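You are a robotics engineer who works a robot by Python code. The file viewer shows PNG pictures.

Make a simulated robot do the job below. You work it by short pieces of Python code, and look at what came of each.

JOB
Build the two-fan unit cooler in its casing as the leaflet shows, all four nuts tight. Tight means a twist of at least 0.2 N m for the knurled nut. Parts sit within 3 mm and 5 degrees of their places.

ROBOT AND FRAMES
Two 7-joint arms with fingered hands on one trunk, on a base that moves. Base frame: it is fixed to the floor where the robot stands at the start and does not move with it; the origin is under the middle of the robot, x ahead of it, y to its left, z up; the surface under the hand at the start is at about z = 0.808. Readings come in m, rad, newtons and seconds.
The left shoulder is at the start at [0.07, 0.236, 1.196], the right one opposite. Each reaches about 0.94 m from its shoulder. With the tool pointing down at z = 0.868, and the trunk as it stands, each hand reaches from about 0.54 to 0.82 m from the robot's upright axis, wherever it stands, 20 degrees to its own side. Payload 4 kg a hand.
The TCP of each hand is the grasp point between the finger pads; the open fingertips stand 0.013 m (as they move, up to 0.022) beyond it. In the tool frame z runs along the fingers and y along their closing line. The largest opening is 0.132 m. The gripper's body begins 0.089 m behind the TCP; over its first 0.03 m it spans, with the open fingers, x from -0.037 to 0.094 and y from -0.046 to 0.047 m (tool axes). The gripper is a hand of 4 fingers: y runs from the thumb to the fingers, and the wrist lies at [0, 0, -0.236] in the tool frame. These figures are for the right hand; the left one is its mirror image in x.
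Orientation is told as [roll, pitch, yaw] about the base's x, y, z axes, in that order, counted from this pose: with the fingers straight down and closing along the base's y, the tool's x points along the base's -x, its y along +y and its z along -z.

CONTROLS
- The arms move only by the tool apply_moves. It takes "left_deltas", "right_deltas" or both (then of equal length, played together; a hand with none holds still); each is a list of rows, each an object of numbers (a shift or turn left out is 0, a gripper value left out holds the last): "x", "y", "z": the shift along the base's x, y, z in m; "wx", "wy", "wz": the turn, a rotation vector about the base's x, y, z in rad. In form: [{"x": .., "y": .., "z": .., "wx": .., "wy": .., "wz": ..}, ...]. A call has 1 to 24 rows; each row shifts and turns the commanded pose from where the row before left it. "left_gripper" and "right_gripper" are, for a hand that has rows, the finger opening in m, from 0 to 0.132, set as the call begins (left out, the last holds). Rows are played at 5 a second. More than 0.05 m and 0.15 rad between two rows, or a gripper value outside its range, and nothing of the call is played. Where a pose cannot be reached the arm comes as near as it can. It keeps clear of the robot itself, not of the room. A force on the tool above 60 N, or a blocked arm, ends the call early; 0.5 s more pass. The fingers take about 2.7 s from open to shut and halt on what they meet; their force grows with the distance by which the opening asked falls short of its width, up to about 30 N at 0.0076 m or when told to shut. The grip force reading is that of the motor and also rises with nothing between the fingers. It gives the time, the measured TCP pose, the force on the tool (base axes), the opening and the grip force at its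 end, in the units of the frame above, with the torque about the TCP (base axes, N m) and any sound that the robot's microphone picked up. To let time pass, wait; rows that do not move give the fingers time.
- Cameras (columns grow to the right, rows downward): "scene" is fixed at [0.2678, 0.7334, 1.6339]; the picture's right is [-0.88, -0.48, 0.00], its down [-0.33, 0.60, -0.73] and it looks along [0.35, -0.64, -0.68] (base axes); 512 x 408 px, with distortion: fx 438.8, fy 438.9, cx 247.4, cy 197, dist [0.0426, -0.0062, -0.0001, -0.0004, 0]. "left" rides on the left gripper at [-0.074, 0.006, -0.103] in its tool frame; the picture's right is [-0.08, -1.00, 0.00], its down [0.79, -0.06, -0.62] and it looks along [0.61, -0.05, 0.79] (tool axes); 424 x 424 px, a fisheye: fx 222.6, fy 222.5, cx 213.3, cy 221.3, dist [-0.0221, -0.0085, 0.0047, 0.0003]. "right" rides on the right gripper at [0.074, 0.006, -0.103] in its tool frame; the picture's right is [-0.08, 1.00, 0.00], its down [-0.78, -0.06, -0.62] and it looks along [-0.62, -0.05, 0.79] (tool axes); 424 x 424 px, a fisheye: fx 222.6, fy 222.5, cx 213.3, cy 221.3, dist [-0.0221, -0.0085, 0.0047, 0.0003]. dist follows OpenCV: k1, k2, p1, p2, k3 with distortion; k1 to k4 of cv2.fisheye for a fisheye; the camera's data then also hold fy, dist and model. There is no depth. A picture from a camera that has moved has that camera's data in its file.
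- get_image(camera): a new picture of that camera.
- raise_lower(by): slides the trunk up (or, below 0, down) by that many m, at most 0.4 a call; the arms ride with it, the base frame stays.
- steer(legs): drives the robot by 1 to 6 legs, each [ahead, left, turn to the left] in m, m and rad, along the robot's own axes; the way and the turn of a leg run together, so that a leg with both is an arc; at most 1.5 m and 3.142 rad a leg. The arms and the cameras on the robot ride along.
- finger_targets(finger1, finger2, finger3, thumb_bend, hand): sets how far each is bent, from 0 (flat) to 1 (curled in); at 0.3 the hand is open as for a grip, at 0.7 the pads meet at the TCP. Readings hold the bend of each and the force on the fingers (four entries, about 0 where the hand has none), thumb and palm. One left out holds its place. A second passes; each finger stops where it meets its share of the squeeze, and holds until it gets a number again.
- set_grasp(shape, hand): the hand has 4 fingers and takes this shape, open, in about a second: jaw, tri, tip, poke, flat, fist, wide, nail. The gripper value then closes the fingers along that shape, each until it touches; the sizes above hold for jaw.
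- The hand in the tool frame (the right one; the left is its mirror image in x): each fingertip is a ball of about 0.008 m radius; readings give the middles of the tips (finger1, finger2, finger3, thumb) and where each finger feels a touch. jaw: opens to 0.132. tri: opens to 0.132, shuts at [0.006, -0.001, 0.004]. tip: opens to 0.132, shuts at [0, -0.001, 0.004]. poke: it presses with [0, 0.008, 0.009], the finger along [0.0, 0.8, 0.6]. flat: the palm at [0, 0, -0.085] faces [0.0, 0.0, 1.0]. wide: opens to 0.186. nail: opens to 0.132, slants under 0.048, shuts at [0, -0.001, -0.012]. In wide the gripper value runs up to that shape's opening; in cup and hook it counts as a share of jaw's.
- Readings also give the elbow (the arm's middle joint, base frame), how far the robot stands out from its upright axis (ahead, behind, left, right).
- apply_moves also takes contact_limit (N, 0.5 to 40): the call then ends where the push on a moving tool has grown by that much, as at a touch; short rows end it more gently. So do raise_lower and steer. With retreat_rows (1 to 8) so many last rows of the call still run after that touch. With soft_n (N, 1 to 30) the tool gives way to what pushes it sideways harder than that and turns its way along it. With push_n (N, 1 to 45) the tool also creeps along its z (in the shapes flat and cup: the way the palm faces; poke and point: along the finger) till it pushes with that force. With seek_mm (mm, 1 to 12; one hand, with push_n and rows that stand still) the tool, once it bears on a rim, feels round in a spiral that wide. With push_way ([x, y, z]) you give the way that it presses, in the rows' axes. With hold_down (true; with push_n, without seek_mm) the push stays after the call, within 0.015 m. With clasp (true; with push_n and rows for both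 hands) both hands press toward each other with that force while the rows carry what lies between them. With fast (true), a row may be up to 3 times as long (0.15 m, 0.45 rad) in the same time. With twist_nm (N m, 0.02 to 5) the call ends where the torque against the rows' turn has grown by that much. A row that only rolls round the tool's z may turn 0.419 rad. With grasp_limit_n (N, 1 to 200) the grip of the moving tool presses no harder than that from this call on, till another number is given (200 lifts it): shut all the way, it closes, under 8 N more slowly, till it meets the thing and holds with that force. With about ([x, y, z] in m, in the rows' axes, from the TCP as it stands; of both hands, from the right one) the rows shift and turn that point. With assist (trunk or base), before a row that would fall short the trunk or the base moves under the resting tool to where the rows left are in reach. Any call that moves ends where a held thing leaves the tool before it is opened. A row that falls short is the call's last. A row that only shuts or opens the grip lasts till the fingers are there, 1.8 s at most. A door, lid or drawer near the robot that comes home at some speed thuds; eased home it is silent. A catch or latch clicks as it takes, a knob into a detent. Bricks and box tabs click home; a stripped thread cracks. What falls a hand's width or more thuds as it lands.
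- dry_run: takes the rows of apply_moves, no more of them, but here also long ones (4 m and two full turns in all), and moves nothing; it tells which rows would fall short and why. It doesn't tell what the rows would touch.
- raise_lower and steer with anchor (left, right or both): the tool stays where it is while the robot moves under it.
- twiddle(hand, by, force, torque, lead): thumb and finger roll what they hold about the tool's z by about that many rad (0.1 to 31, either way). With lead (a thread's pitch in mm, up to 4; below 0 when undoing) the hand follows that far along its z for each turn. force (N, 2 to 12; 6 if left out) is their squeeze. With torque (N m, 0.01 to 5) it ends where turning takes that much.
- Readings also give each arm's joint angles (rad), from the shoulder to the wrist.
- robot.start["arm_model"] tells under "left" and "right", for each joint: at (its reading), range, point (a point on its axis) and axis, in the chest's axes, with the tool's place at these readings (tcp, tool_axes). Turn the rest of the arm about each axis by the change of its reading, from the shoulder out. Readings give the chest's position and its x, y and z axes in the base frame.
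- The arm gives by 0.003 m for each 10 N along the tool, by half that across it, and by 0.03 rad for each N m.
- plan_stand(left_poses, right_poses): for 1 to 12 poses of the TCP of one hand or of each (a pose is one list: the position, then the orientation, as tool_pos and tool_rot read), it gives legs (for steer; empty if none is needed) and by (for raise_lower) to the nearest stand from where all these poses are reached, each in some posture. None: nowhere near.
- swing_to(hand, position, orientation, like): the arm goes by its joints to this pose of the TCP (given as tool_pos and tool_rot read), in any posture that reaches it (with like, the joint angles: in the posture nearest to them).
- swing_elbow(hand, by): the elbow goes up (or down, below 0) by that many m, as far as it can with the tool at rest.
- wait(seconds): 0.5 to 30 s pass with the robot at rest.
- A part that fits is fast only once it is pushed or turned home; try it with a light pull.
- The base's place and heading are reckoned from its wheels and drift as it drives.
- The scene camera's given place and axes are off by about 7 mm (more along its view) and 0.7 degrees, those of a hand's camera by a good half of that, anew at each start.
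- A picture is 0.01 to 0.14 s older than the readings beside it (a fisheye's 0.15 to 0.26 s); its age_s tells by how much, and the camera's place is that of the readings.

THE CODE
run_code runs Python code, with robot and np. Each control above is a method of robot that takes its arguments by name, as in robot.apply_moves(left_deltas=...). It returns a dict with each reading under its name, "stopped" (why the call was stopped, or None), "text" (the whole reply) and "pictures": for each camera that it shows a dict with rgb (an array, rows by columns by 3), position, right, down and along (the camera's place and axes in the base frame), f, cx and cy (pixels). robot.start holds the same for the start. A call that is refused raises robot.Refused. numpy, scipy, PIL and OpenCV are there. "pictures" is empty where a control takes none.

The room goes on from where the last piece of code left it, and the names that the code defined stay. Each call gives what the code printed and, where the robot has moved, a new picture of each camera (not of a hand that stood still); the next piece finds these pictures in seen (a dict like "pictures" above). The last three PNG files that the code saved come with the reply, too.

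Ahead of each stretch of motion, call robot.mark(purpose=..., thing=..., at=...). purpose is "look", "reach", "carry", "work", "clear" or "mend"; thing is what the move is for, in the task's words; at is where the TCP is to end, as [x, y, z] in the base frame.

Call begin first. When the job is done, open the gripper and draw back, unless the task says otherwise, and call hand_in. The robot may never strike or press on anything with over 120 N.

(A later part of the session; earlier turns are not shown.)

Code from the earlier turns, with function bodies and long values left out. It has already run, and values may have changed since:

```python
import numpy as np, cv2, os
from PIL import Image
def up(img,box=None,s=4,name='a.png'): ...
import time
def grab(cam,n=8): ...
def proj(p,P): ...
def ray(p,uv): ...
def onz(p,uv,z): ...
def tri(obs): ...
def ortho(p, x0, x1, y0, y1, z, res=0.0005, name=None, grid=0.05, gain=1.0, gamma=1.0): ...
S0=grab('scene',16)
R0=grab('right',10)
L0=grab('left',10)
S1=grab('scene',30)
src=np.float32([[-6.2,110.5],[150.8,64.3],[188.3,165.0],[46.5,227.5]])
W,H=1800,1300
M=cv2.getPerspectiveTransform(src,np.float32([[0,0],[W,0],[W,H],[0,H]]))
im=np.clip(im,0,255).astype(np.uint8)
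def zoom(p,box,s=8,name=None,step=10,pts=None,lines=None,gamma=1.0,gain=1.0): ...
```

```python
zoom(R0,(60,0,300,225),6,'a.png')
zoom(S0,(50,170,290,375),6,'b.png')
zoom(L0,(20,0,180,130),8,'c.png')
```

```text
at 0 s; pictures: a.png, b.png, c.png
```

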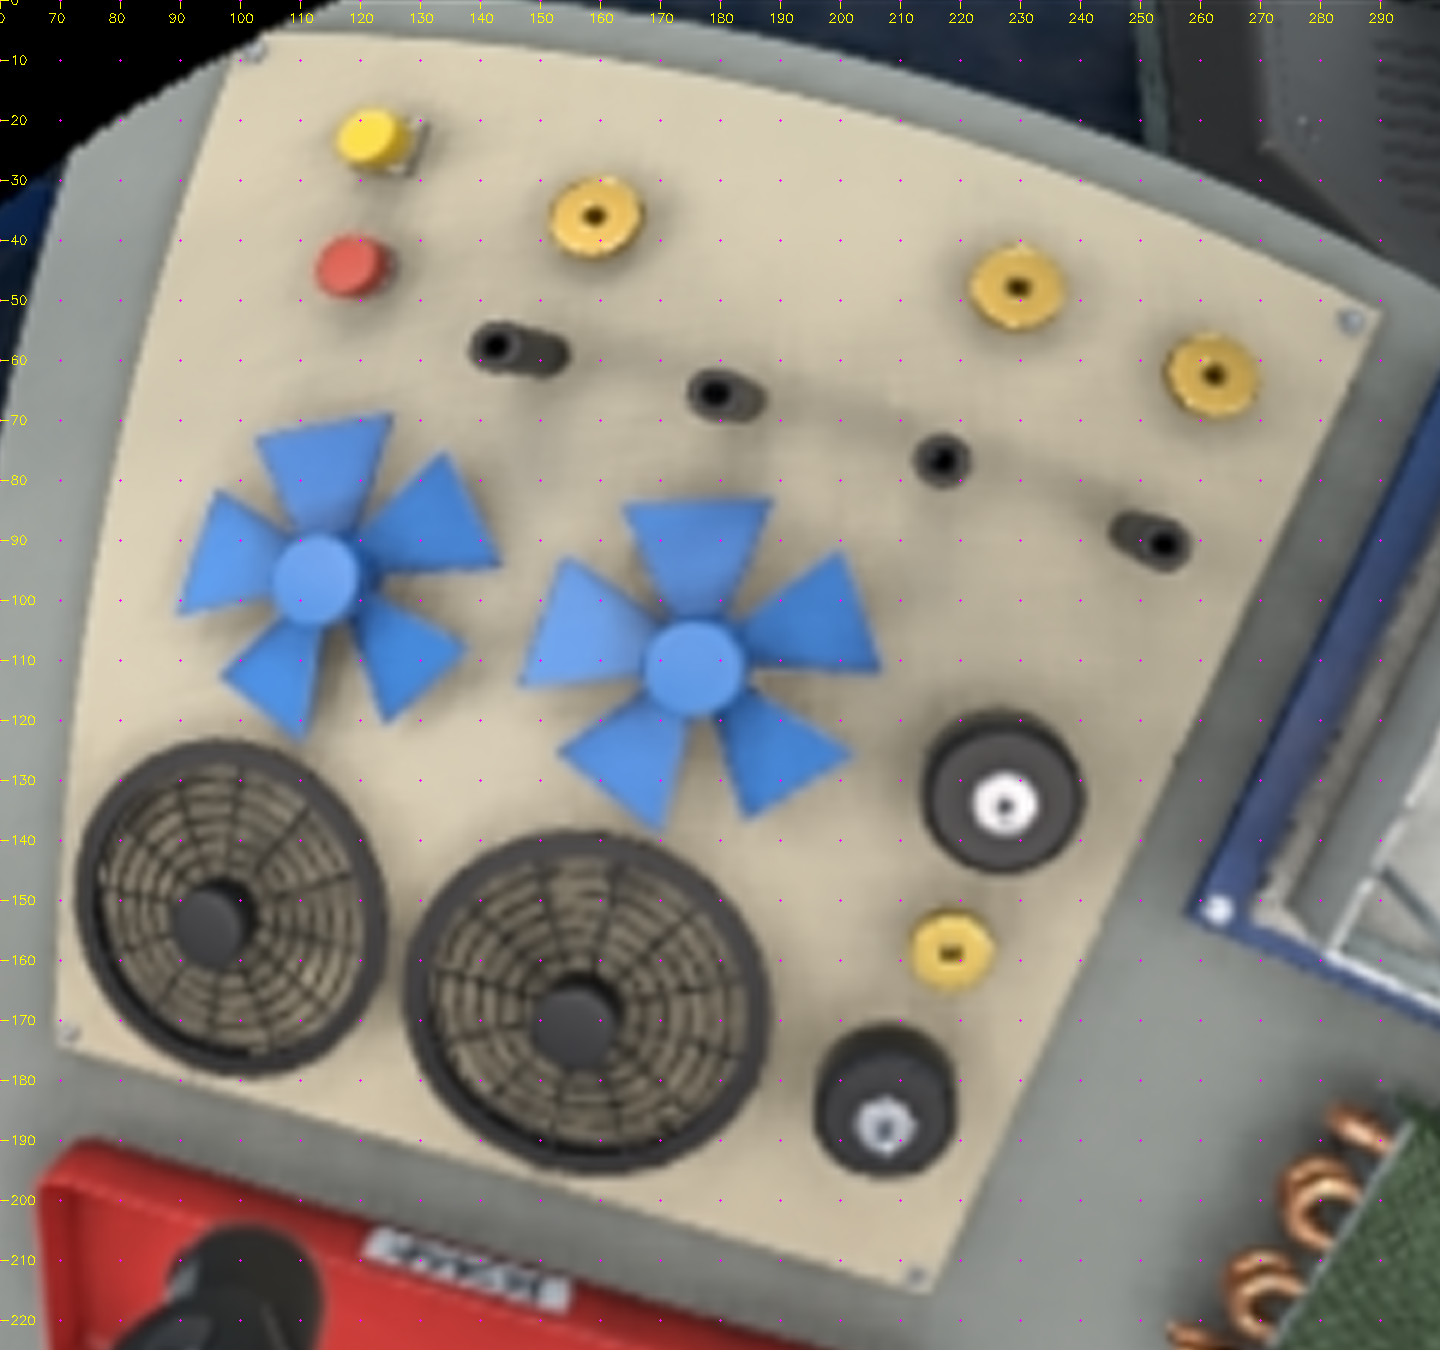

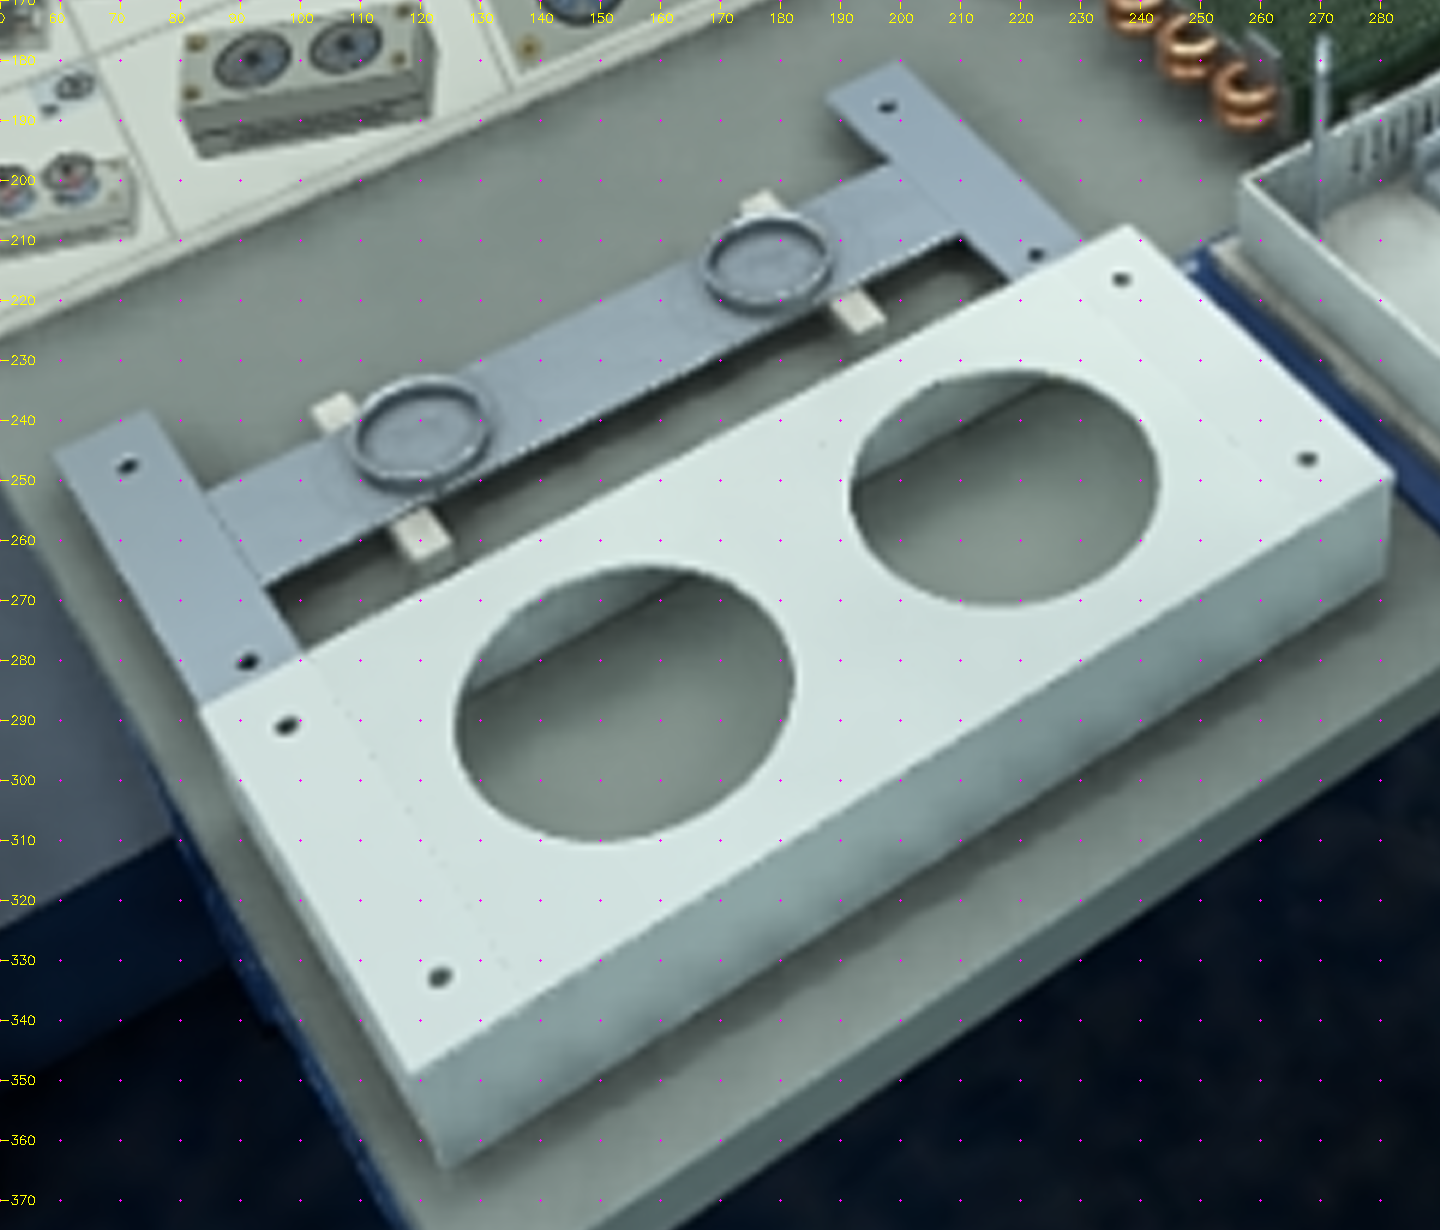

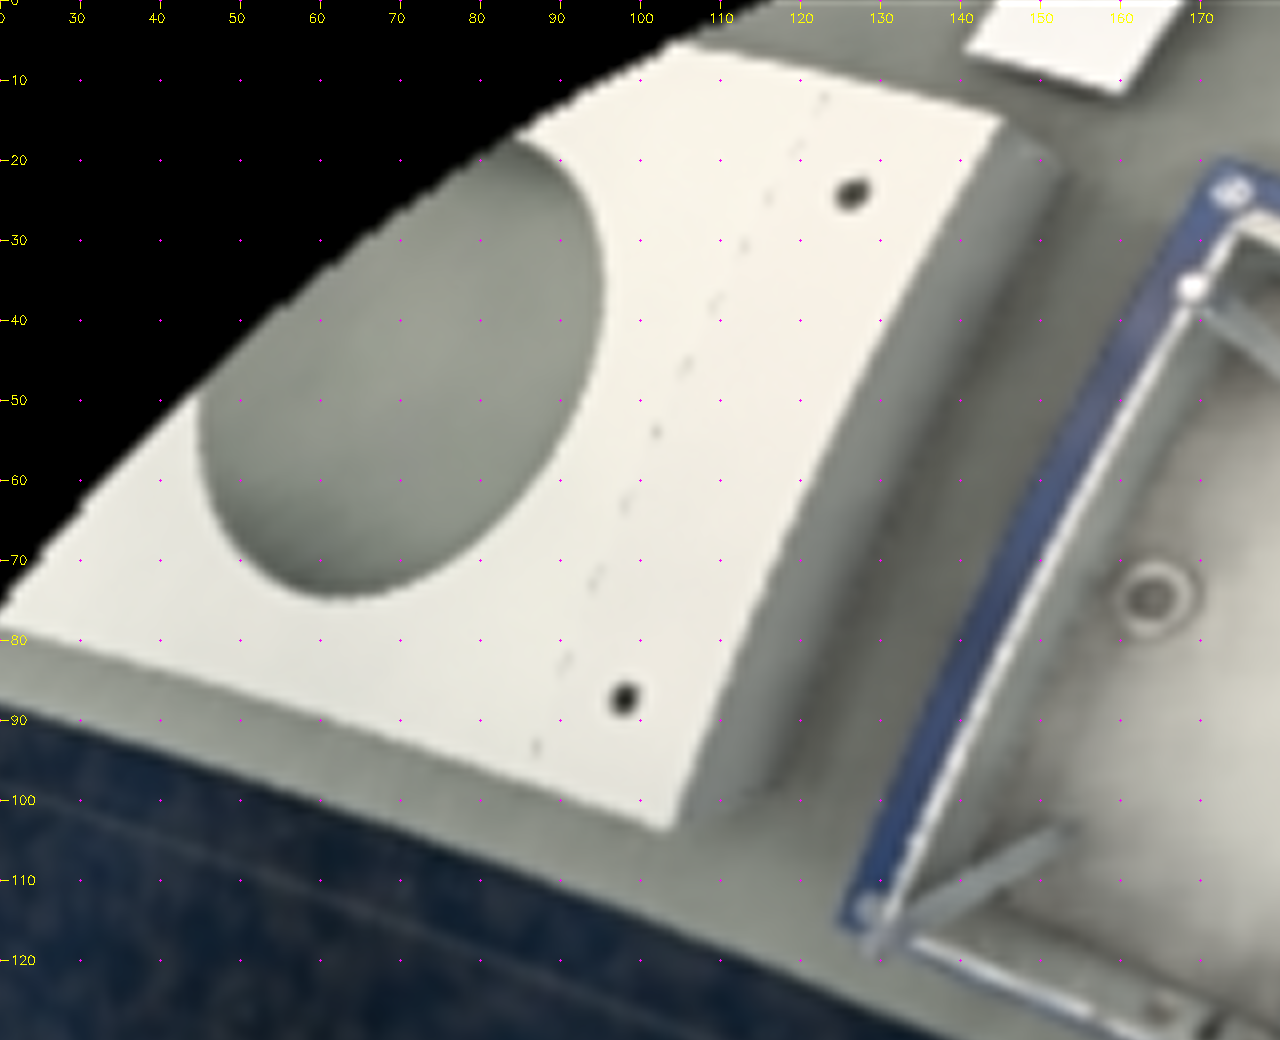

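```python
from scipy.spatial.transform import Rotation as Rot
from scipy.optimize import least_squares
np.set_printoptions(precision=4,suppress=True,linewidth=160)
V={'S0':S0,'R0':R0,'L0':L0}
S0['cam']='scene';R0['cam']='right';L0['cam']='left'
OBS={}
OBS['S0']=dict(bsFL=(297.8,260.8),bsBL=(248.2,214.2),bsFR=(414.1,187.2),wBL=(256.8,199.8),wFL=(301.2,239.2),wBR=(363.6,143.6),wFR=(410.5,173.0),
 stBL=(270.5,175.9),stFL=(304.3,203.9),stBR=(370.3,125.8),stFR=(405.9,146.5),n1=(420.3,167.3),n2=(433.8,160.2),n3=(454.1,144.0),bdFL=(422.8,181.0),
 chBR=(236.8,216.5),chFR=(267.8,246.5),ccBR=(238,207.3),ccFR=(282.3,248.8),bhFR=(222.6,212.4),stopB=(362.8,169.7),stopF=(381.6,182.3),m1=(384.6,138.6),m2=(356.1,122.7),
 s1=(407.8,147.6),s2=(420.7,140.5),s3=(433.1,133.4),s4=(445.2,126.5),htB=(289.5,120.5),g1=(376.1,114),g2=(402.2,101),f1=(406.5,130.8),f2=(430.2,118.3))
OBS['L0']=dict(bsBL=(174.0,23.9),bsFL=(128.8,113.5),bsBR=(355.3,141.5),stBL=(168.9,35.8),stFL=(129,118.3),stBR=(370.8,172.5),wBR=(360,149.7),wBL=(175,28),
 n1=(335.1,208.0),n2=(346.5,218.2),n3=(369.2,230.6),n4=(384.2,149.4),bdBL=(399.9,100.6),bdFR=(374.7,251.8),chBR=(126.5,24.2),chFR=(98.0,87.3),ccBR=(145.6,14.8),ccFR=(103.8,104.0),
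 stopB=(323.2,147.6),stopF=(303.9,172.8),m1=(376.5,170.8),m2=(400.8,135.6),yel=(376.6,244.2),red=(384.2,233.8),f1=(388.7,191.8),f2=(403.6,211.0),g1=(413.6,157.0),drain=(164.1,74.9),htF=(382.3,63.8))
OBS['R0']=dict(bsFR=(305.0,63.8),bsBR=(262.9,151.6),wFR=(322.8,75.8),wBR=(281.0,159.3),wBL=(396.5,221.5),stBL=(415,233.2),n1=(262.4,62.5),n2=(229.7,47.9),n3=(159.1,36.0),n4=(218.5,158.9),
 bdFL=(285.1,53.5),bdBL=(212.7,212.6),bdFR=(102.5,8.7),m1=(227.5,134.0),m2=(207.5,187.4),yel=(121.0,22.8),red=(117.6,44.4),f1=(175.4,111.2),f2=(112.7,96.6),g1=(155.6,171.3),g2=(94.5,154.8),
 s1=(254.0,90.7),s2=(217.2,76.8),s3=(179.2,65.5),s4=(142.7,57.6),stopB=(306.7,138.7),stopF=(322.3,108.4),drain=(401.8,186.3),htF=(252.3,234.4),htB=(240.5,254.0),ccBR=(403.3,228.5),chBR=(410.7,225),bhFR=(389.6,232.0))
CAL={'scene':np.zeros(6),'left':np.zeros(6),'right':np.zeros(6)}
def corr(p,c=None,extra=None):
    c=CAL[p['cam']] if c is None else c
    Rm=np.stack([p['right'],p['down'],p['along']],1)
    U,_,Vt=np.linalg.svd(Rm);Rm=U@Vt
    pos=np.asarray(p['position'])+Rm@c[:3]
    R2=Rm@Rot.from_rotvec(c[3:]).as_matrix()
    if extra is not None:
        pos=pos+extra[:3];R2=Rot.from_rotvec(extra[3:]).as_matrix()@R2
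    q=dict(p);q['position']=pos;q['right'],q['down'],q['along']=R2.T
    return q
def BA(OBS,cons=None,verbose=True,sig=0.4,vs=(0.0004,0.0012)):
    views=list(OBS)
    names=sorted({n for v in views for n in OBS[v] if sum(n in OBS[w] for w in views)>1})
    idx={n:i for i,n in enumerate(names)}
    X0=np.array([tri([(corr(V[v]),OBS[v][n]) for v in views if n in OBS[v]])[0] for n in names])
    cams=['scene','left','right']
    x0=np.concatenate([np.concatenate([CAL[c] for c in cams]),np.zeros(6*len(views)),X0.ravel()])
    pri=np.array([.005,.005,.008,.009,.009,.009]+[.003]*3+[.005]*3+[.003]*3+[.005]*3)
    vp=np.concatenate([np.array([1e-5]*6) if V[v]['cam']=='scene' else np.array([vs[0]]*3+[vs[1]]*3) for v in views])
    ii={v:[idx[n] for n in OBS[v] if n in idx] for v in views}
    uv={v:np.array([OBS[v][n] for n in OBS[v] if n in idx]) for v in views}
    def unpack(x):
        C={c:x[6*i:6*i+6] for i,c in enumerate(cams)}
        E=x[18:18+6*len(views)].reshape(-1,6)
        return C,E,x[18+6*len(views):].reshape(-1,3)
    def f(x):
        C,E,X=unpack(x)
        r=[x[:18]/pri,E.ravel()/vp]
        for j,v in enumerate(views):
            if len(ii[v]): r.append(((proj(corr(V[v],C[V[v]['cam']],E[j]),X[ii[v]])-uv[v])/sig).ravel())
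        if cons: r.append(np.asarray(cons({n:X[idx[n]] for n in names})))
        return np.concatenate(r)
    s=least_squares(f,x0,loss='soft_l1',f_scale=2.0,x_scale=0.001)
    C,E,X=unpack(s.x)
    cov=np.linalg.inv(s.jac.T@s.jac);sd=np.sqrt(np.diag(cov))
    if verbose:
        for i,c in enumerate(cams): print(c,C[c]*1000,'sd',(sd[6*i:6*i+6]*1000).round(1))
        for j,v in enumerate(views):
            if not len(ii[v]): continue
            e=proj(corr(V[v],C[V[v]['cam']],E[j]),X[ii[v]])-uv[v]
            print(v,'rms %.2f'%np.sqrt((e**2).mean()),(E[j]*1000).round(1),[(names[i],e[k].round(1).tolist()) for k,i in enumerate(ii[v]) if np.abs(e[k]).max()>0.8])
    return C,{v:E[j] for j,v in enumerate(views)},{n:X[idx[n]] for n in names}
def level(P,groups,s=0.0007):
    r=[]
    for g in groups:
        z=np.array([P[n][2] for n in g if n in P]); 
        if len(z)>1: r+=list((z-z.mean())/s)
    return r
GR=[['bsFL','bsFR','bsBL','bsBR'],['wFL','wFR','wBL','wBR'],['stFL','stFR','stBL','stBR'],['n1','n2','n3','n4'],['s1','s2','s3','s4'],['bdFL','bdFR','bdBL','bdBR'],['m1','m2'],['f1','f2'],['g1','g2'],['chBR','chFR','ccBR','ccFR']]
C,E,P=BA(OBS,lambda P:level(P,GR))
CAL.update(C)
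d=P['bsBL']-P['bsBR']+P['bsFL']-P['bsFR'];ang=np.arctan2(d[1],d[0])-np.pi/2;print(np.degrees(ang))
O=np.mean([P[k] for k in GR[0]],0);print(O)
Rb=Rot.from_rotvec([0,0,ang]).as_matrix()
for n in P: print(n,P[n],(Rb.T@(P[n]-[O[0],O[1],0])))
```

```text
scene [-1.8751  5.0735  5.0411 -0.4103 -2.1939 -1.0981] sd [3.7 4.  6.6 2.9 2.9 2.9]
left [ 3.2785 -1.9301 -2.8044  3.5833  1.7941 -2.386 ] sd [2.6 2.4 2.4 3.  3.  3.1]
right [ 1.5528 -2.5961 -3.2667  3.4977 -0.1579 -3.9181] sd [2.9 2.6 2.6 3.7 2.9 3. ]
S0 rms 0.17 [ 0.  0. -0.  0. -0.  0.] []
L0 rms 0.15 [ 0.1 -0.   0.   0.  -0.2  0.2] []
R0 rms 0.12 [-0.1  0.   0.  -0.1  0.2  0.2] []
-24.23167168807243
[ 0.4826 -0.1451  0.8006]
bdBL [ 0.6222 -0.4925  0.7999] [ 0.27   -0.2595  0.7999]
bdFL [ 0.2875 -0.342   0.8004] [-0.097  -0.2596  0.8004]
bdFR [ 0.1455 -0.6572  0.8002] [-0.0971 -0.6053  0.8002]
bhFR [0.719  0.0489 0.811 ] [0.1359 0.274  0.811 ]
bsBL [0.6616 0.0139 0.8007] [0.098  0.2185 0.8007]
bsBR [ 0.4824 -0.3846  0.8005] [ 0.0982 -0.2185  0.8005]
bsFL [0.4829 0.0945 0.8007] [-0.098   0.2186  0.8007]
bsFR [ 0.3033 -0.3042  0.8006] [-0.0982 -0.2186  0.8006]
ccBR [0.6698 0.0511 0.8549] [0.0902 0.2558 0.8549]
ccFR [0.5139 0.1214 0.855 ] [-0.0808  0.2559  0.855 ]
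chBR [0.6566 0.0818 0.8553] [0.0656 0.2783 0.8553]
chFR [0.5461 0.1315 0.8552] [-0.0556  0.2783  0.8552]
drain [0.5579 0.0241 0.8074] [-0.0008  0.1852  0.8074]
f1 [ 0.3876 -0.5381  0.8233] [ 0.0747 -0.3974  0.8233]
f2 [ 0.3385 -0.6474  0.8235] [ 0.0748 -0.5171  0.8235]
g1 [ 0.5018 -0.5953  0.8168] [ 0.2024 -0.4027  0.8168]
g2 [ 0.446  -0.7195  0.8171] [ 0.2025 -0.5388  0.8171]
htB [ 0.7467 -0.4307  0.8124] [ 0.3581 -0.152   0.8124]
htF [ 0.6825 -0.4031  0.8124] [ 0.2882 -0.1532  0.8124]
m1 [ 0.4358 -0.4532  0.8296] [ 0.0838 -0.3002  0.8296]
m2 [ 0.5402 -0.4965  0.8295] [ 0.1968 -0.2967  0.8295]
n1 [ 0.3085 -0.3862  0.8116] [-0.0598 -0.2914  0.8116]
n2 [ 0.2812 -0.4392  0.8114] [-0.0629 -0.3509  0.8114]
n3 [ 0.2437 -0.5532  0.8112] [-0.0503 -0.4702  0.8112]
n4 [ 0.4893 -0.4718  0.8116] [ 0.1402 -0.2952  0.8116]
red [ 0.2406 -0.6268  0.816 ] [-0.023  -0.5386  0.816 ]
s1 [ 0.3586 -0.4091  0.8498] [-0.0047 -0.2916  0.8498]
s2 [ 0.334  -0.4641  0.8496] [-0.0046 -0.3519  0.8496]
s3 [ 0.3092 -0.5193  0.8495] [-0.0045 -0.4124  0.8495]
s4 [ 0.2844 -0.5743  0.8496] [-0.0045 -0.4727  0.8496]
stBL [ 0.6112 -0.0067  0.9376] [0.0605 0.179  0.9376]
stBR [ 0.4642 -0.3336  0.9375] [ 0.0606 -0.1795  0.9375]
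stFL [0.501  0.0429 0.9374] [-0.0604  0.179   0.9374]
stopB [ 0.4516 -0.2994  0.8098] [ 0.0351 -0.1534  0.8098]
stopF [ 0.3876 -0.2706  0.8099] [-0.0351 -0.1534  0.8099]
wBL [0.6415 0.0025 0.8529] [0.0843 0.1998 0.8529]
wBR [ 0.4779 -0.3628  0.8528] [ 0.0851 -0.2005  0.8528]
wFR [ 0.3236 -0.2933  0.8527] [-0.0842 -0.2004  0.8527]
yel [ 0.1992 -0.6153  0.8193] [-0.0654 -0.545   0.8193]
at 0 s; pictures: none, as the robot has not moved
```

```python
O=np.array([O[0],O[1],0.0])
def B2W(p): return np.asarray(p,float)@Rb.T+O
def W2B(p): return (np.asarray(p,float)-O)@Rb
def orthoB(p,x0,x1,y0,y1,z,res=0.0005,name=None,grid=0.05,gain=1.0,gamma=1.0,lines=None):
    q=dict(p);q['position']=W2B(p['position'])
    for k in('right','down','along'): q[k]=Rb.T@p[k]
    im=ortho(q,x0,x1,y0,y1,z,res,None,grid,gain,gamma)
    if lines is not None:
        for L in lines:
            L=np.asarray(L);qq=(np.stack([(y1-L[:,1])/res,(x1-L[:,0])/res],1)*16).round().astype(np.int32)
            cv2.polylines(im,[qq],False,(0,255,0),1,cv2.LINE_AA,4)
    if name: Image.fromarray(im).save(name)
    return im
cS,cL,cR=corr(S0),corr(L0),corr(R0)
def T(*a):
    X,e=tri(list(a));print(W2B(X),e);return W2B(X)
print('coil FR');T((cS,(335,150)),(cL,(349.5,111.5)),(cR,(294.8,187)))
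print('coil FL');T((cS,(263.8,184.5)),(cL,(225.5,23.5)))
print('tab L top');T((cS,(258,175)),(cL,(235.8,6.8)));T((cS,(263.2,179.5)),(cL,(228.3,17)))
print('tab R top');T((cS,(308.2,126.5)),(cL,(382.5,69.5)))
print('seat BL');T((cS,(291.5,200.3)),(cL,(222.8,66.5)),(cR,(376.2,193.8)))
print('seat BR');T((cS,(343.8,171.3)),(cL,(313,125.3)))
print('seat FL');T((cL,(190.6,121.1)),(cR,(400.6,156.9)))
print('seat FR');T((cL,(279.6,170.5)),(cR,(348.9,112.8)))
print('lip BL');T((cS,(289.3,192.6)),(cL,(227.3,60)))
print('lip BR');T((cS,(342,164.3)),(cL,(320.5,122.3)))
print('clips');T((cS,(306.8,198.3)),(cL,(238.2,84.6)));T((cS,(310.5,201)),(cL,(234.1,91.6)));T((cS,(338,181)),(cL,(292.8,118.8)));T((cS,(341.8,183.7)),(cL,(288.5,125)))
a=orthoB(cS,0.08,0.42,-0.2,0.2,0.840,0.0004,None,0.02,gamma=0.8)
b=orthoB(cL,0.08,0.42,-0.2,0.2,0.840,0.0004,None,0.02,gamma=0.8)
Image.fromarray(np.hstack([a,b])).save('a.png')
orthoB(cS,-0.12,0.32,0.22,0.7,0.811,0.0004,'b.png',0.02)
orthoB(cL,-0.11,0.11,-0.23,0.23,0.810,0.0003,'c.png',0.02)
```

```text
coil FR
[ 0.1316 -0.1361  0.8328] [array([ 0.66, -0.39]), array([-0.82, -0.89]), array([-0.2 ,  0.14])]
coil FL
[0.1311 0.1373 0.8383] [array([0.77, 0.28]), array([-0.2 , -1.17])]
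tab L top
[0.1619 0.1368 0.8524] [array([-0.19, -0.09]), array([0.03, 0.3 ])]
[0.1386 0.1369 0.8521] [array([-0.12, -0.05]), array([0.03, 0.2 ])]
tab R top
[ 0.2567 -0.1386  0.8473] [array([-0.06, -0.  ]), array([0.01, 0.08])]
seat BL
[0.0596 0.1005 0.8131] [array([0.06, 0.03]), array([ 0.22, -0.34]), array([ 0.14, -0.17])]
seat BR
[ 0.0591 -0.1003  0.8147] [array([ 0.29, -0.09]), array([-0.17, -0.4 ])]
seat FL
[-0.0586  0.1011  0.8169] [array([-0.08,  0.12]), array([-0.06,  0.07])]
seat FR
[-0.0586 -0.0999  0.817 ] [array([ 0.11, -0.15]), array([ 0.11, -0.14])]
lip BL
[0.0716 0.1001 0.8324] [array([-0.09, -0.02]), array([0.03, 0.13])]
lip BR
[ 0.0722 -0.1018  0.8311] [array([-0.01,  0.  ]), array([0.  , 0.01])]
clips
[0.0427 0.0604 0.8105] [array([-0.04, -0.  ]), array([0.02, 0.06])]
[0.0277 0.0603 0.8117] [array([0.12, 0.  ]), array([-0.05, -0.16])]
[ 0.0442 -0.0616  0.8078] [array([ 0.01, -0.  ]), array([-0.  , -0.01])]
[ 0.0288 -0.0612  0.8086] [array([ 0.09, -0.02]), array([-0.05, -0.12])]
at 0 s; pictures: a.png, b.png, c.png
```

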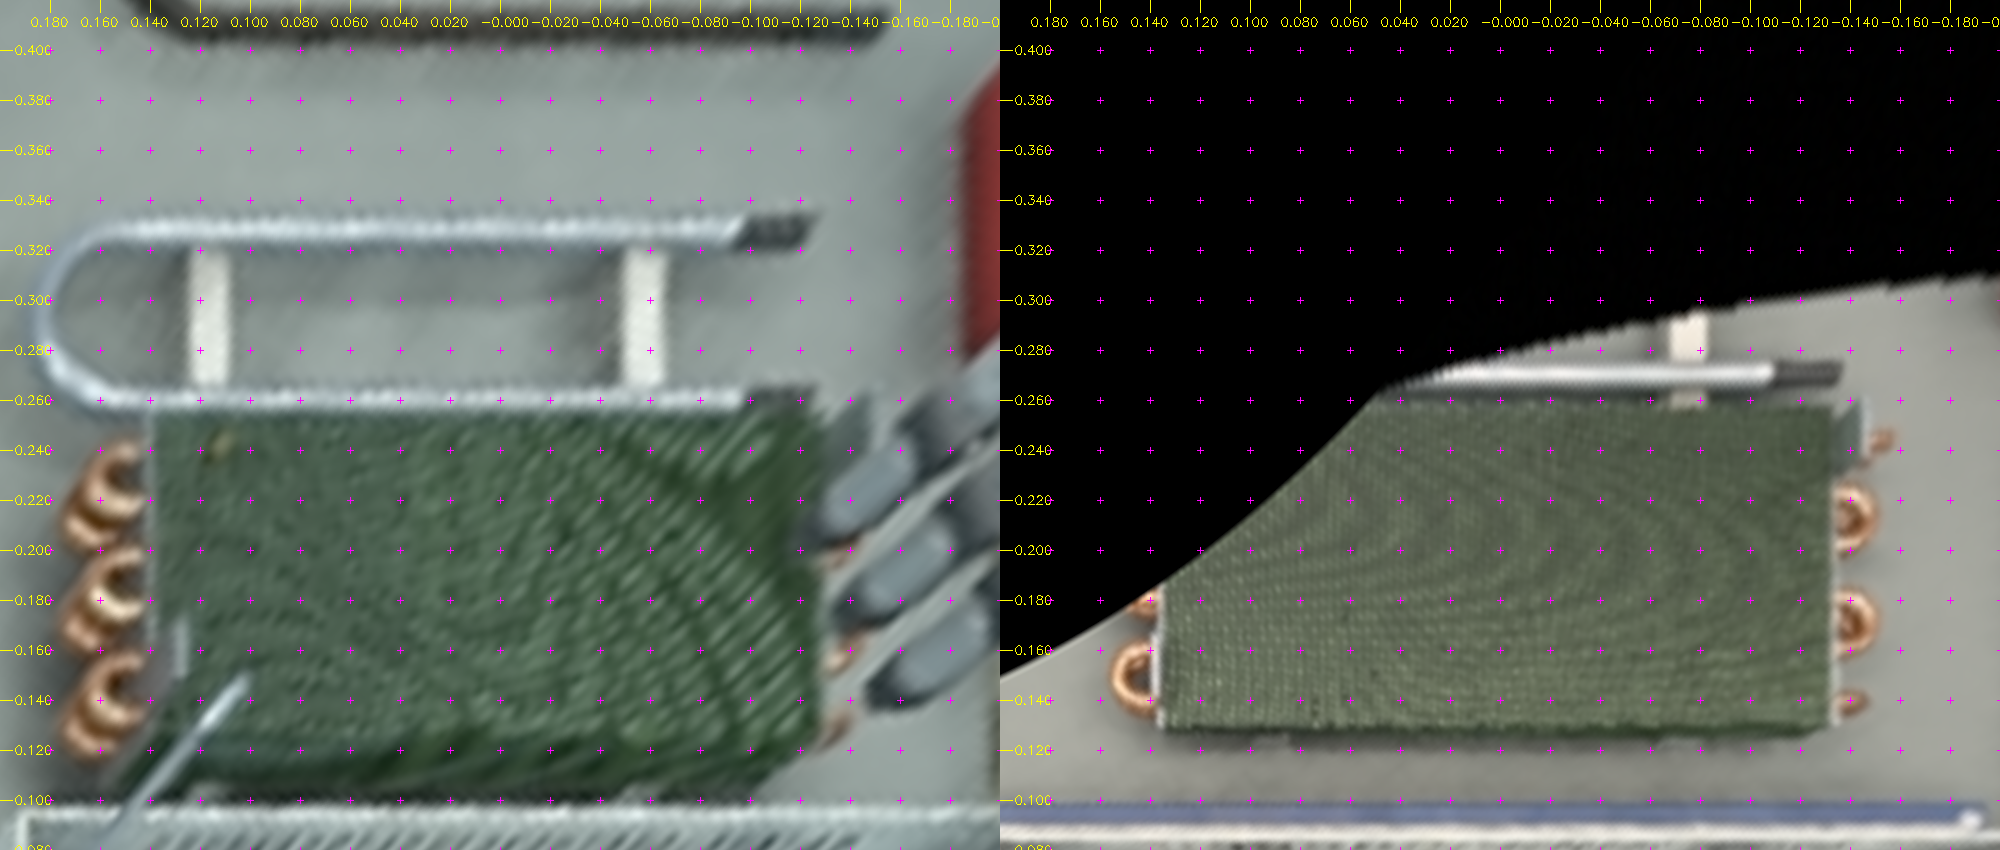

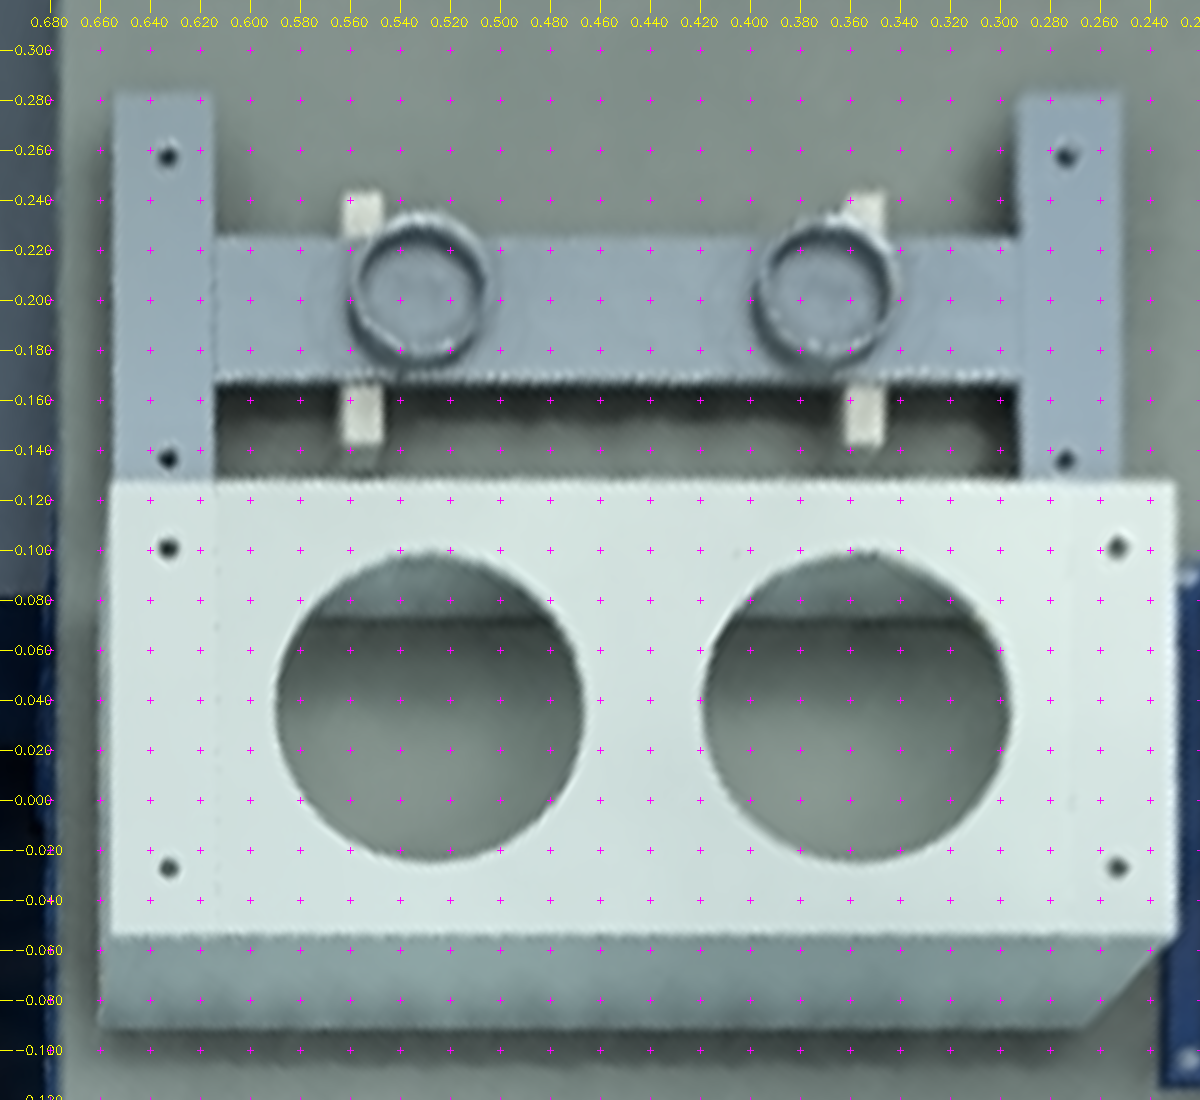

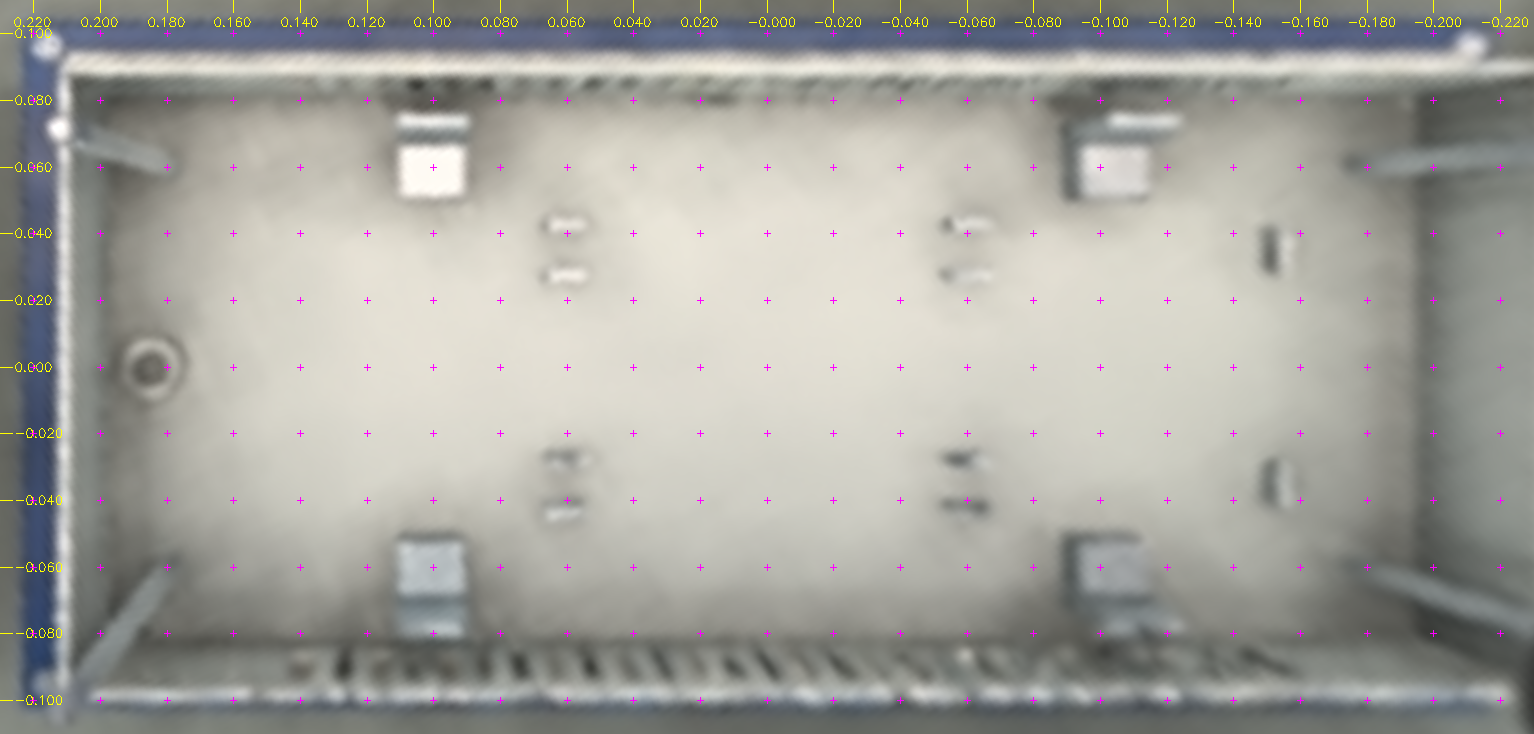

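```python
AM=robot.start['arm_model']
R_DOWN=np.array([[-1,0,0],[0,1,0],[0,0,-1.]])
def rpy2R(r): return Rot.from_euler('xyz',r).as_matrix()@R_DOWN
def R2rpy(R): return Rot.from_matrix(R@R_DOWN.T).as_euler('xyz')
def rv(a): return Rot.from_rotvec(a).as_matrix()
def rod(a,t):
    K=np.array([[0,-a[2],a[1]],[a[2],0,-a[0]],[-a[1],a[0],0]]);return np.eye(3)+np.sin(t)*K+(1-np.cos(t))*K@K
ARM={}
for h in AM:
    m=AM[h];ax=np.array(m['axis']);ax/=np.linalg.norm(ax,axis=1,keepdims=True)
    U,_,Vt=np.linalg.svd(np.array(m['tool_axes']).T)
    ARM[h]=dict(q0=np.array(m['at']),lim=np.array(m['range']),pt=np.array(m['point']),ax=ax,tcp=np.array(m['tcp']),R=U@Vt)
def fk(h,q,full=False):
    A=ARM[h];R=np.eye(3);t=np.zeros(3);pts=[];axs=[]
    for i in range(7):
        pts.append(R@A['pt'][i]+t);axs.append(R@A['ax'][i])
        Ri=rod(A['ax'][i],q[i]-A['q0'][i]);t=R@(A['pt'][i]-Ri@A['pt'][i])+t;R=R@Ri
    p=R@A['tcp']+t;Rt=R@A['R']
    return (p,Rt,np.array(pts),np.array(axs)) if full else (p,Rt)
def ik(h,p,R,q,it=60,null=0.0):
    lim=ARM[h]['lim'];q=np.array(q,float)
    for k in range(it):
        pp,RR,pts,axs=fk(h,q,True)
        e=np.concatenate([p-pp,0.3*Rot.from_matrix(R@RR.T).as_rotvec()])
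        if np.linalg.norm(e)<2e-4 and (null==0 or k>it//2): break
        J=np.concatenate([np.cross(axs,pp-pts),0.3*axs],1).T
        w=np.ones(7)
        for rep in range(3):
            Jw=J*w;Ji=Jw.T@np.linalg.inv(Jw@Jw.T+1e-4*np.eye(6));dq=w*(Ji@e)
            if null and k<it*0.7:
                mlo=q-lim[:,0];mhi=lim[:,1]-q
                g=np.exp(-mlo/0.15)-np.exp(-mhi/0.15)
                dq+=w*((np.eye(7)-Ji@Jw)@(g*null))
            n=np.abs(dq).max()
            if n>0.3: dq*=0.3/n
            bad=((q+dq<lim[:,0])|(q+dq>lim[:,1]))&(w>0)
            if not bad.any(): break
            w[bad]=0
        q=np.clip(q+dq,lim[:,0],lim[:,1])
    pp,RR=fk(h,q)
    err=np.linalg.norm(p-pp)+0.3*np.linalg.norm(Rot.from_matrix(R@RR.T).as_rotvec())
    return q,err,np.minimum(q-lim[:,0],lim[:,1]-q).min()
for h in ARM:
    A=ARM[h];print(h,np.linalg.norm(np.diff(A['pt'],axis=0),axis=1))
    q=np.zeros(7);print(fk(h,q,True))
```

```text
left [0.0732 0.1042 0.2452 0.282  0.0784 0.055 ]
(array([ 0.0691,  0.2359, -0.9425]), array([[ 0.0001,  1.    ,  0.0027],
       [ 1.    , -0.    , -0.0019],
       [-0.0019,  0.0027, -1.    ]]), array([[ 0.0666,  0.1646,  0.0001],
       [ 0.0666,  0.2378, -0.0001],
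       [ 0.0668,  0.2376, -0.1043],
       [ 0.0988,  0.2372, -0.3474],
       [ 0.0682,  0.2366, -0.6277],
       [ 0.0684,  0.2364, -0.7061],
       [ 0.0686,  0.2362, -0.7611]]), array([[ 0.    , -1.    ,  0.0019],
       [ 1.    ,  0.    ,  0.0027],
       [-0.0028,  0.0019,  1.    ],
       [ 0.    , -1.    ,  0.002 ],
       [ 1.    ,  0.    ,  0.0027],
       [-0.0001, -1.    ,  0.002 ],
       [-0.0027,  0.0019,  1.    ]]))
right [0.0733 0.1042 0.2452 0.282  0.0785 0.055 ]
(array([ 0.0692, -0.235 , -0.9414]), array([[ 0.0001,  1.    ,  0.0027],
       [ 1.    , -0.0001, -0.002 ],
       [-0.002 ,  0.0027, -1.    ]]), array([[ 0.0666, -0.1599,  0.0008],
       [ 0.0666, -0.2332,  0.0009],
       [ 0.0669, -0.2335, -0.1033],
       [ 0.099 , -0.234 , -0.3463],
       [ 0.0684, -0.2345, -0.6266],
       [ 0.0686, -0.2346, -0.7051],
       [ 0.0687, -0.2347, -0.7601]]), array([[ 0.    , -1.    ,  0.0019],
       [-1.    , -0.    , -0.0029],
       [ 0.0028, -0.002 , -1.    ],
       [-0.0001, -1.    ,  0.002 ],
       [-1.    ,  0.0001, -0.0028],
       [-0.0001, -1.    ,  0.002 ],
       [ 0.0027, -0.002 , -1.    ]]))
at 0 s; pictures: none, as the robot has not moved
```

```python
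st=robot.start
def chest_of(r): 
    U,_,Vt=np.linalg.svd(np.array(r['chest axes']).T);return np.array(r['chest position']),U@Vt
CH=chest_of(st)
def Rz(a): return rv([0,0,a])
for h in ('right','left'):
    p,R=fk(h,st[h+'_joint angles']);print(CH[1]@p+CH[0],st[h+'_tool_pos'])
def ikw(h,p,R,q,ch=None,null=0.3,it=80):
    ch=CH if ch is None else ch
    return ik(h,ch[1].T@(np.asarray(p)-ch[0]),ch[1].T@R,q,it,null)
t=time.time()
q0=np.array(st['right_joint angles'])
for dz in (0,0.12):
  ch=(CH[0]+[0,0,dz],CH[1])
  for z in (0.82,0.97):
    print('dz',dz,'z',z)
    for x in np.arange(0.8,0.1,-0.1):
        row=''
        for y in np.arange(0.2,-0.8,-0.1):
            q,e,m=ikw('right',[x,y,z],R_DOWN,q0,ch)
            row+=(' %4.2f/%4.1f'%(m,q[6]) if e<0.002 else '     --   ')
        print('%.1f'%x,row)
print(time.time()-t)
```

```text
[ 0.4063 -0.4741  1.1043] [0.4094, -0.4778, 1.1021]
[ 0.478  -0.064   1.1158] [0.4811, -0.0676, 1.1138]
dz 0 z 0.82
0.8      --        --        --        --        --        --        --        --        --        --   
0.7      --        --        --        --        --        --        --        --        --        --   
0.6      --        --        --        --        --        --    0.00/ 0.8 0.00/ 0.7     --        --   
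0.5      --        --        --        --        --    0.10/ 1.1 0.19/ 0.8 0.23/ 0.6 0.19/ 0.4 0.01/ 0.5
0.4      --        --        --        --    0.03/ 1.5 0.22/ 1.2 0.40/ 0.8 0.55/ 0.5 0.54/ 0.2 0.41/ 0.0
0.3      --        --        --        --        --    0.00/ 1.2 0.13/ 0.8 0.35/ 0.4 0.54/ 0.2 0.52/-0.1
0.2      --        --        --        --        --        --        --    0.17/ 0.3 0.47/ 0.1 0.55/-0.1
dz 0 z 0.97
0.8      --        --        --        --        --        --        --        --        --        --   
0.7      --        --        --        --        --        --        --        --        --        --   
0.6      --        --        --        --        --    0.01/ 0.8 0.08/ 0.6 0.10/ 0.4 0.04/ 0.3     --   
0.5      --        --        --        --    0.04/ 1.2 0.18/ 1.0 0.26/ 0.8 0.30/ 0.5 0.30/ 0.2 0.25/ 0.1
0.4      --        --        --        --    0.15/ 1.5 0.21/ 1.2 0.33/ 0.9 0.37/ 0.5 0.38/ 0.3 0.39/-0.0
0.3      --        --        --        --        --        --    0.03/ 0.9 0.26/ 0.5 0.35/ 0.2 0.39/-0.1
0.2      --        --        --        --        --        --        --    0.07/ 0.3 0.23/ 0.0 0.30/-0.2
dz 0.12 z 0.82
0.8      --        --        --        --        --        --        --        --        --        --   
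0.7      --        --        --        --        --        --        --        --        --        --   
0.6      --        --        --        --        --        --        --        --        --        --   
0.5      --        --        --        --        --        --        --        --        --        --   
0.4      --        --        --        --        --        --    0.01/ 0.9 0.07/ 0.6 0.05/ 0.5     --   
0.3      --        --        --        --        --        --    0.30/ 0.5 0.56/ 0.3 0.63/ 0.1 0.53/-0.2
0.2      --        --        --        --        --    0.08/ 0.9 0.19/ 0.5 0.38/ 0.2 0.65/ 0.1 0.79/-0.1
dz 0.12 z 0.97
0.8      --        --        --        --        --        --        --        --        --        --   
0.7      --        --        --        --        --        --        --        --        --        --   
0.6      --        --        --        --        --        --    0.05/ 0.7 0.05/ 0.6     --        --   
0.5      --        --        --        --        --    0.14/ 1.1 0.25/ 0.8 0.31/ 0.6 0.27/ 0.4 0.10/ 0.4
0.4      --        --        --        --    0.07/ 1.5 0.26/ 1.2 0.37/ 0.8 0.52/ 0.5 0.53/ 0.3 0.53/ 0.0
0.3      --        --        --        --        --        --    0.09/ 0.8 0.32/ 0.5 0.52/ 0.2 0.52/-0.1
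0.2      --        --        --        --        --        --        --    0.13/ 0.3 0.42/ 0.1 0.50/-0.2
11.15611219406128
at 0 s; pictures: none, as the robot has not moved
```

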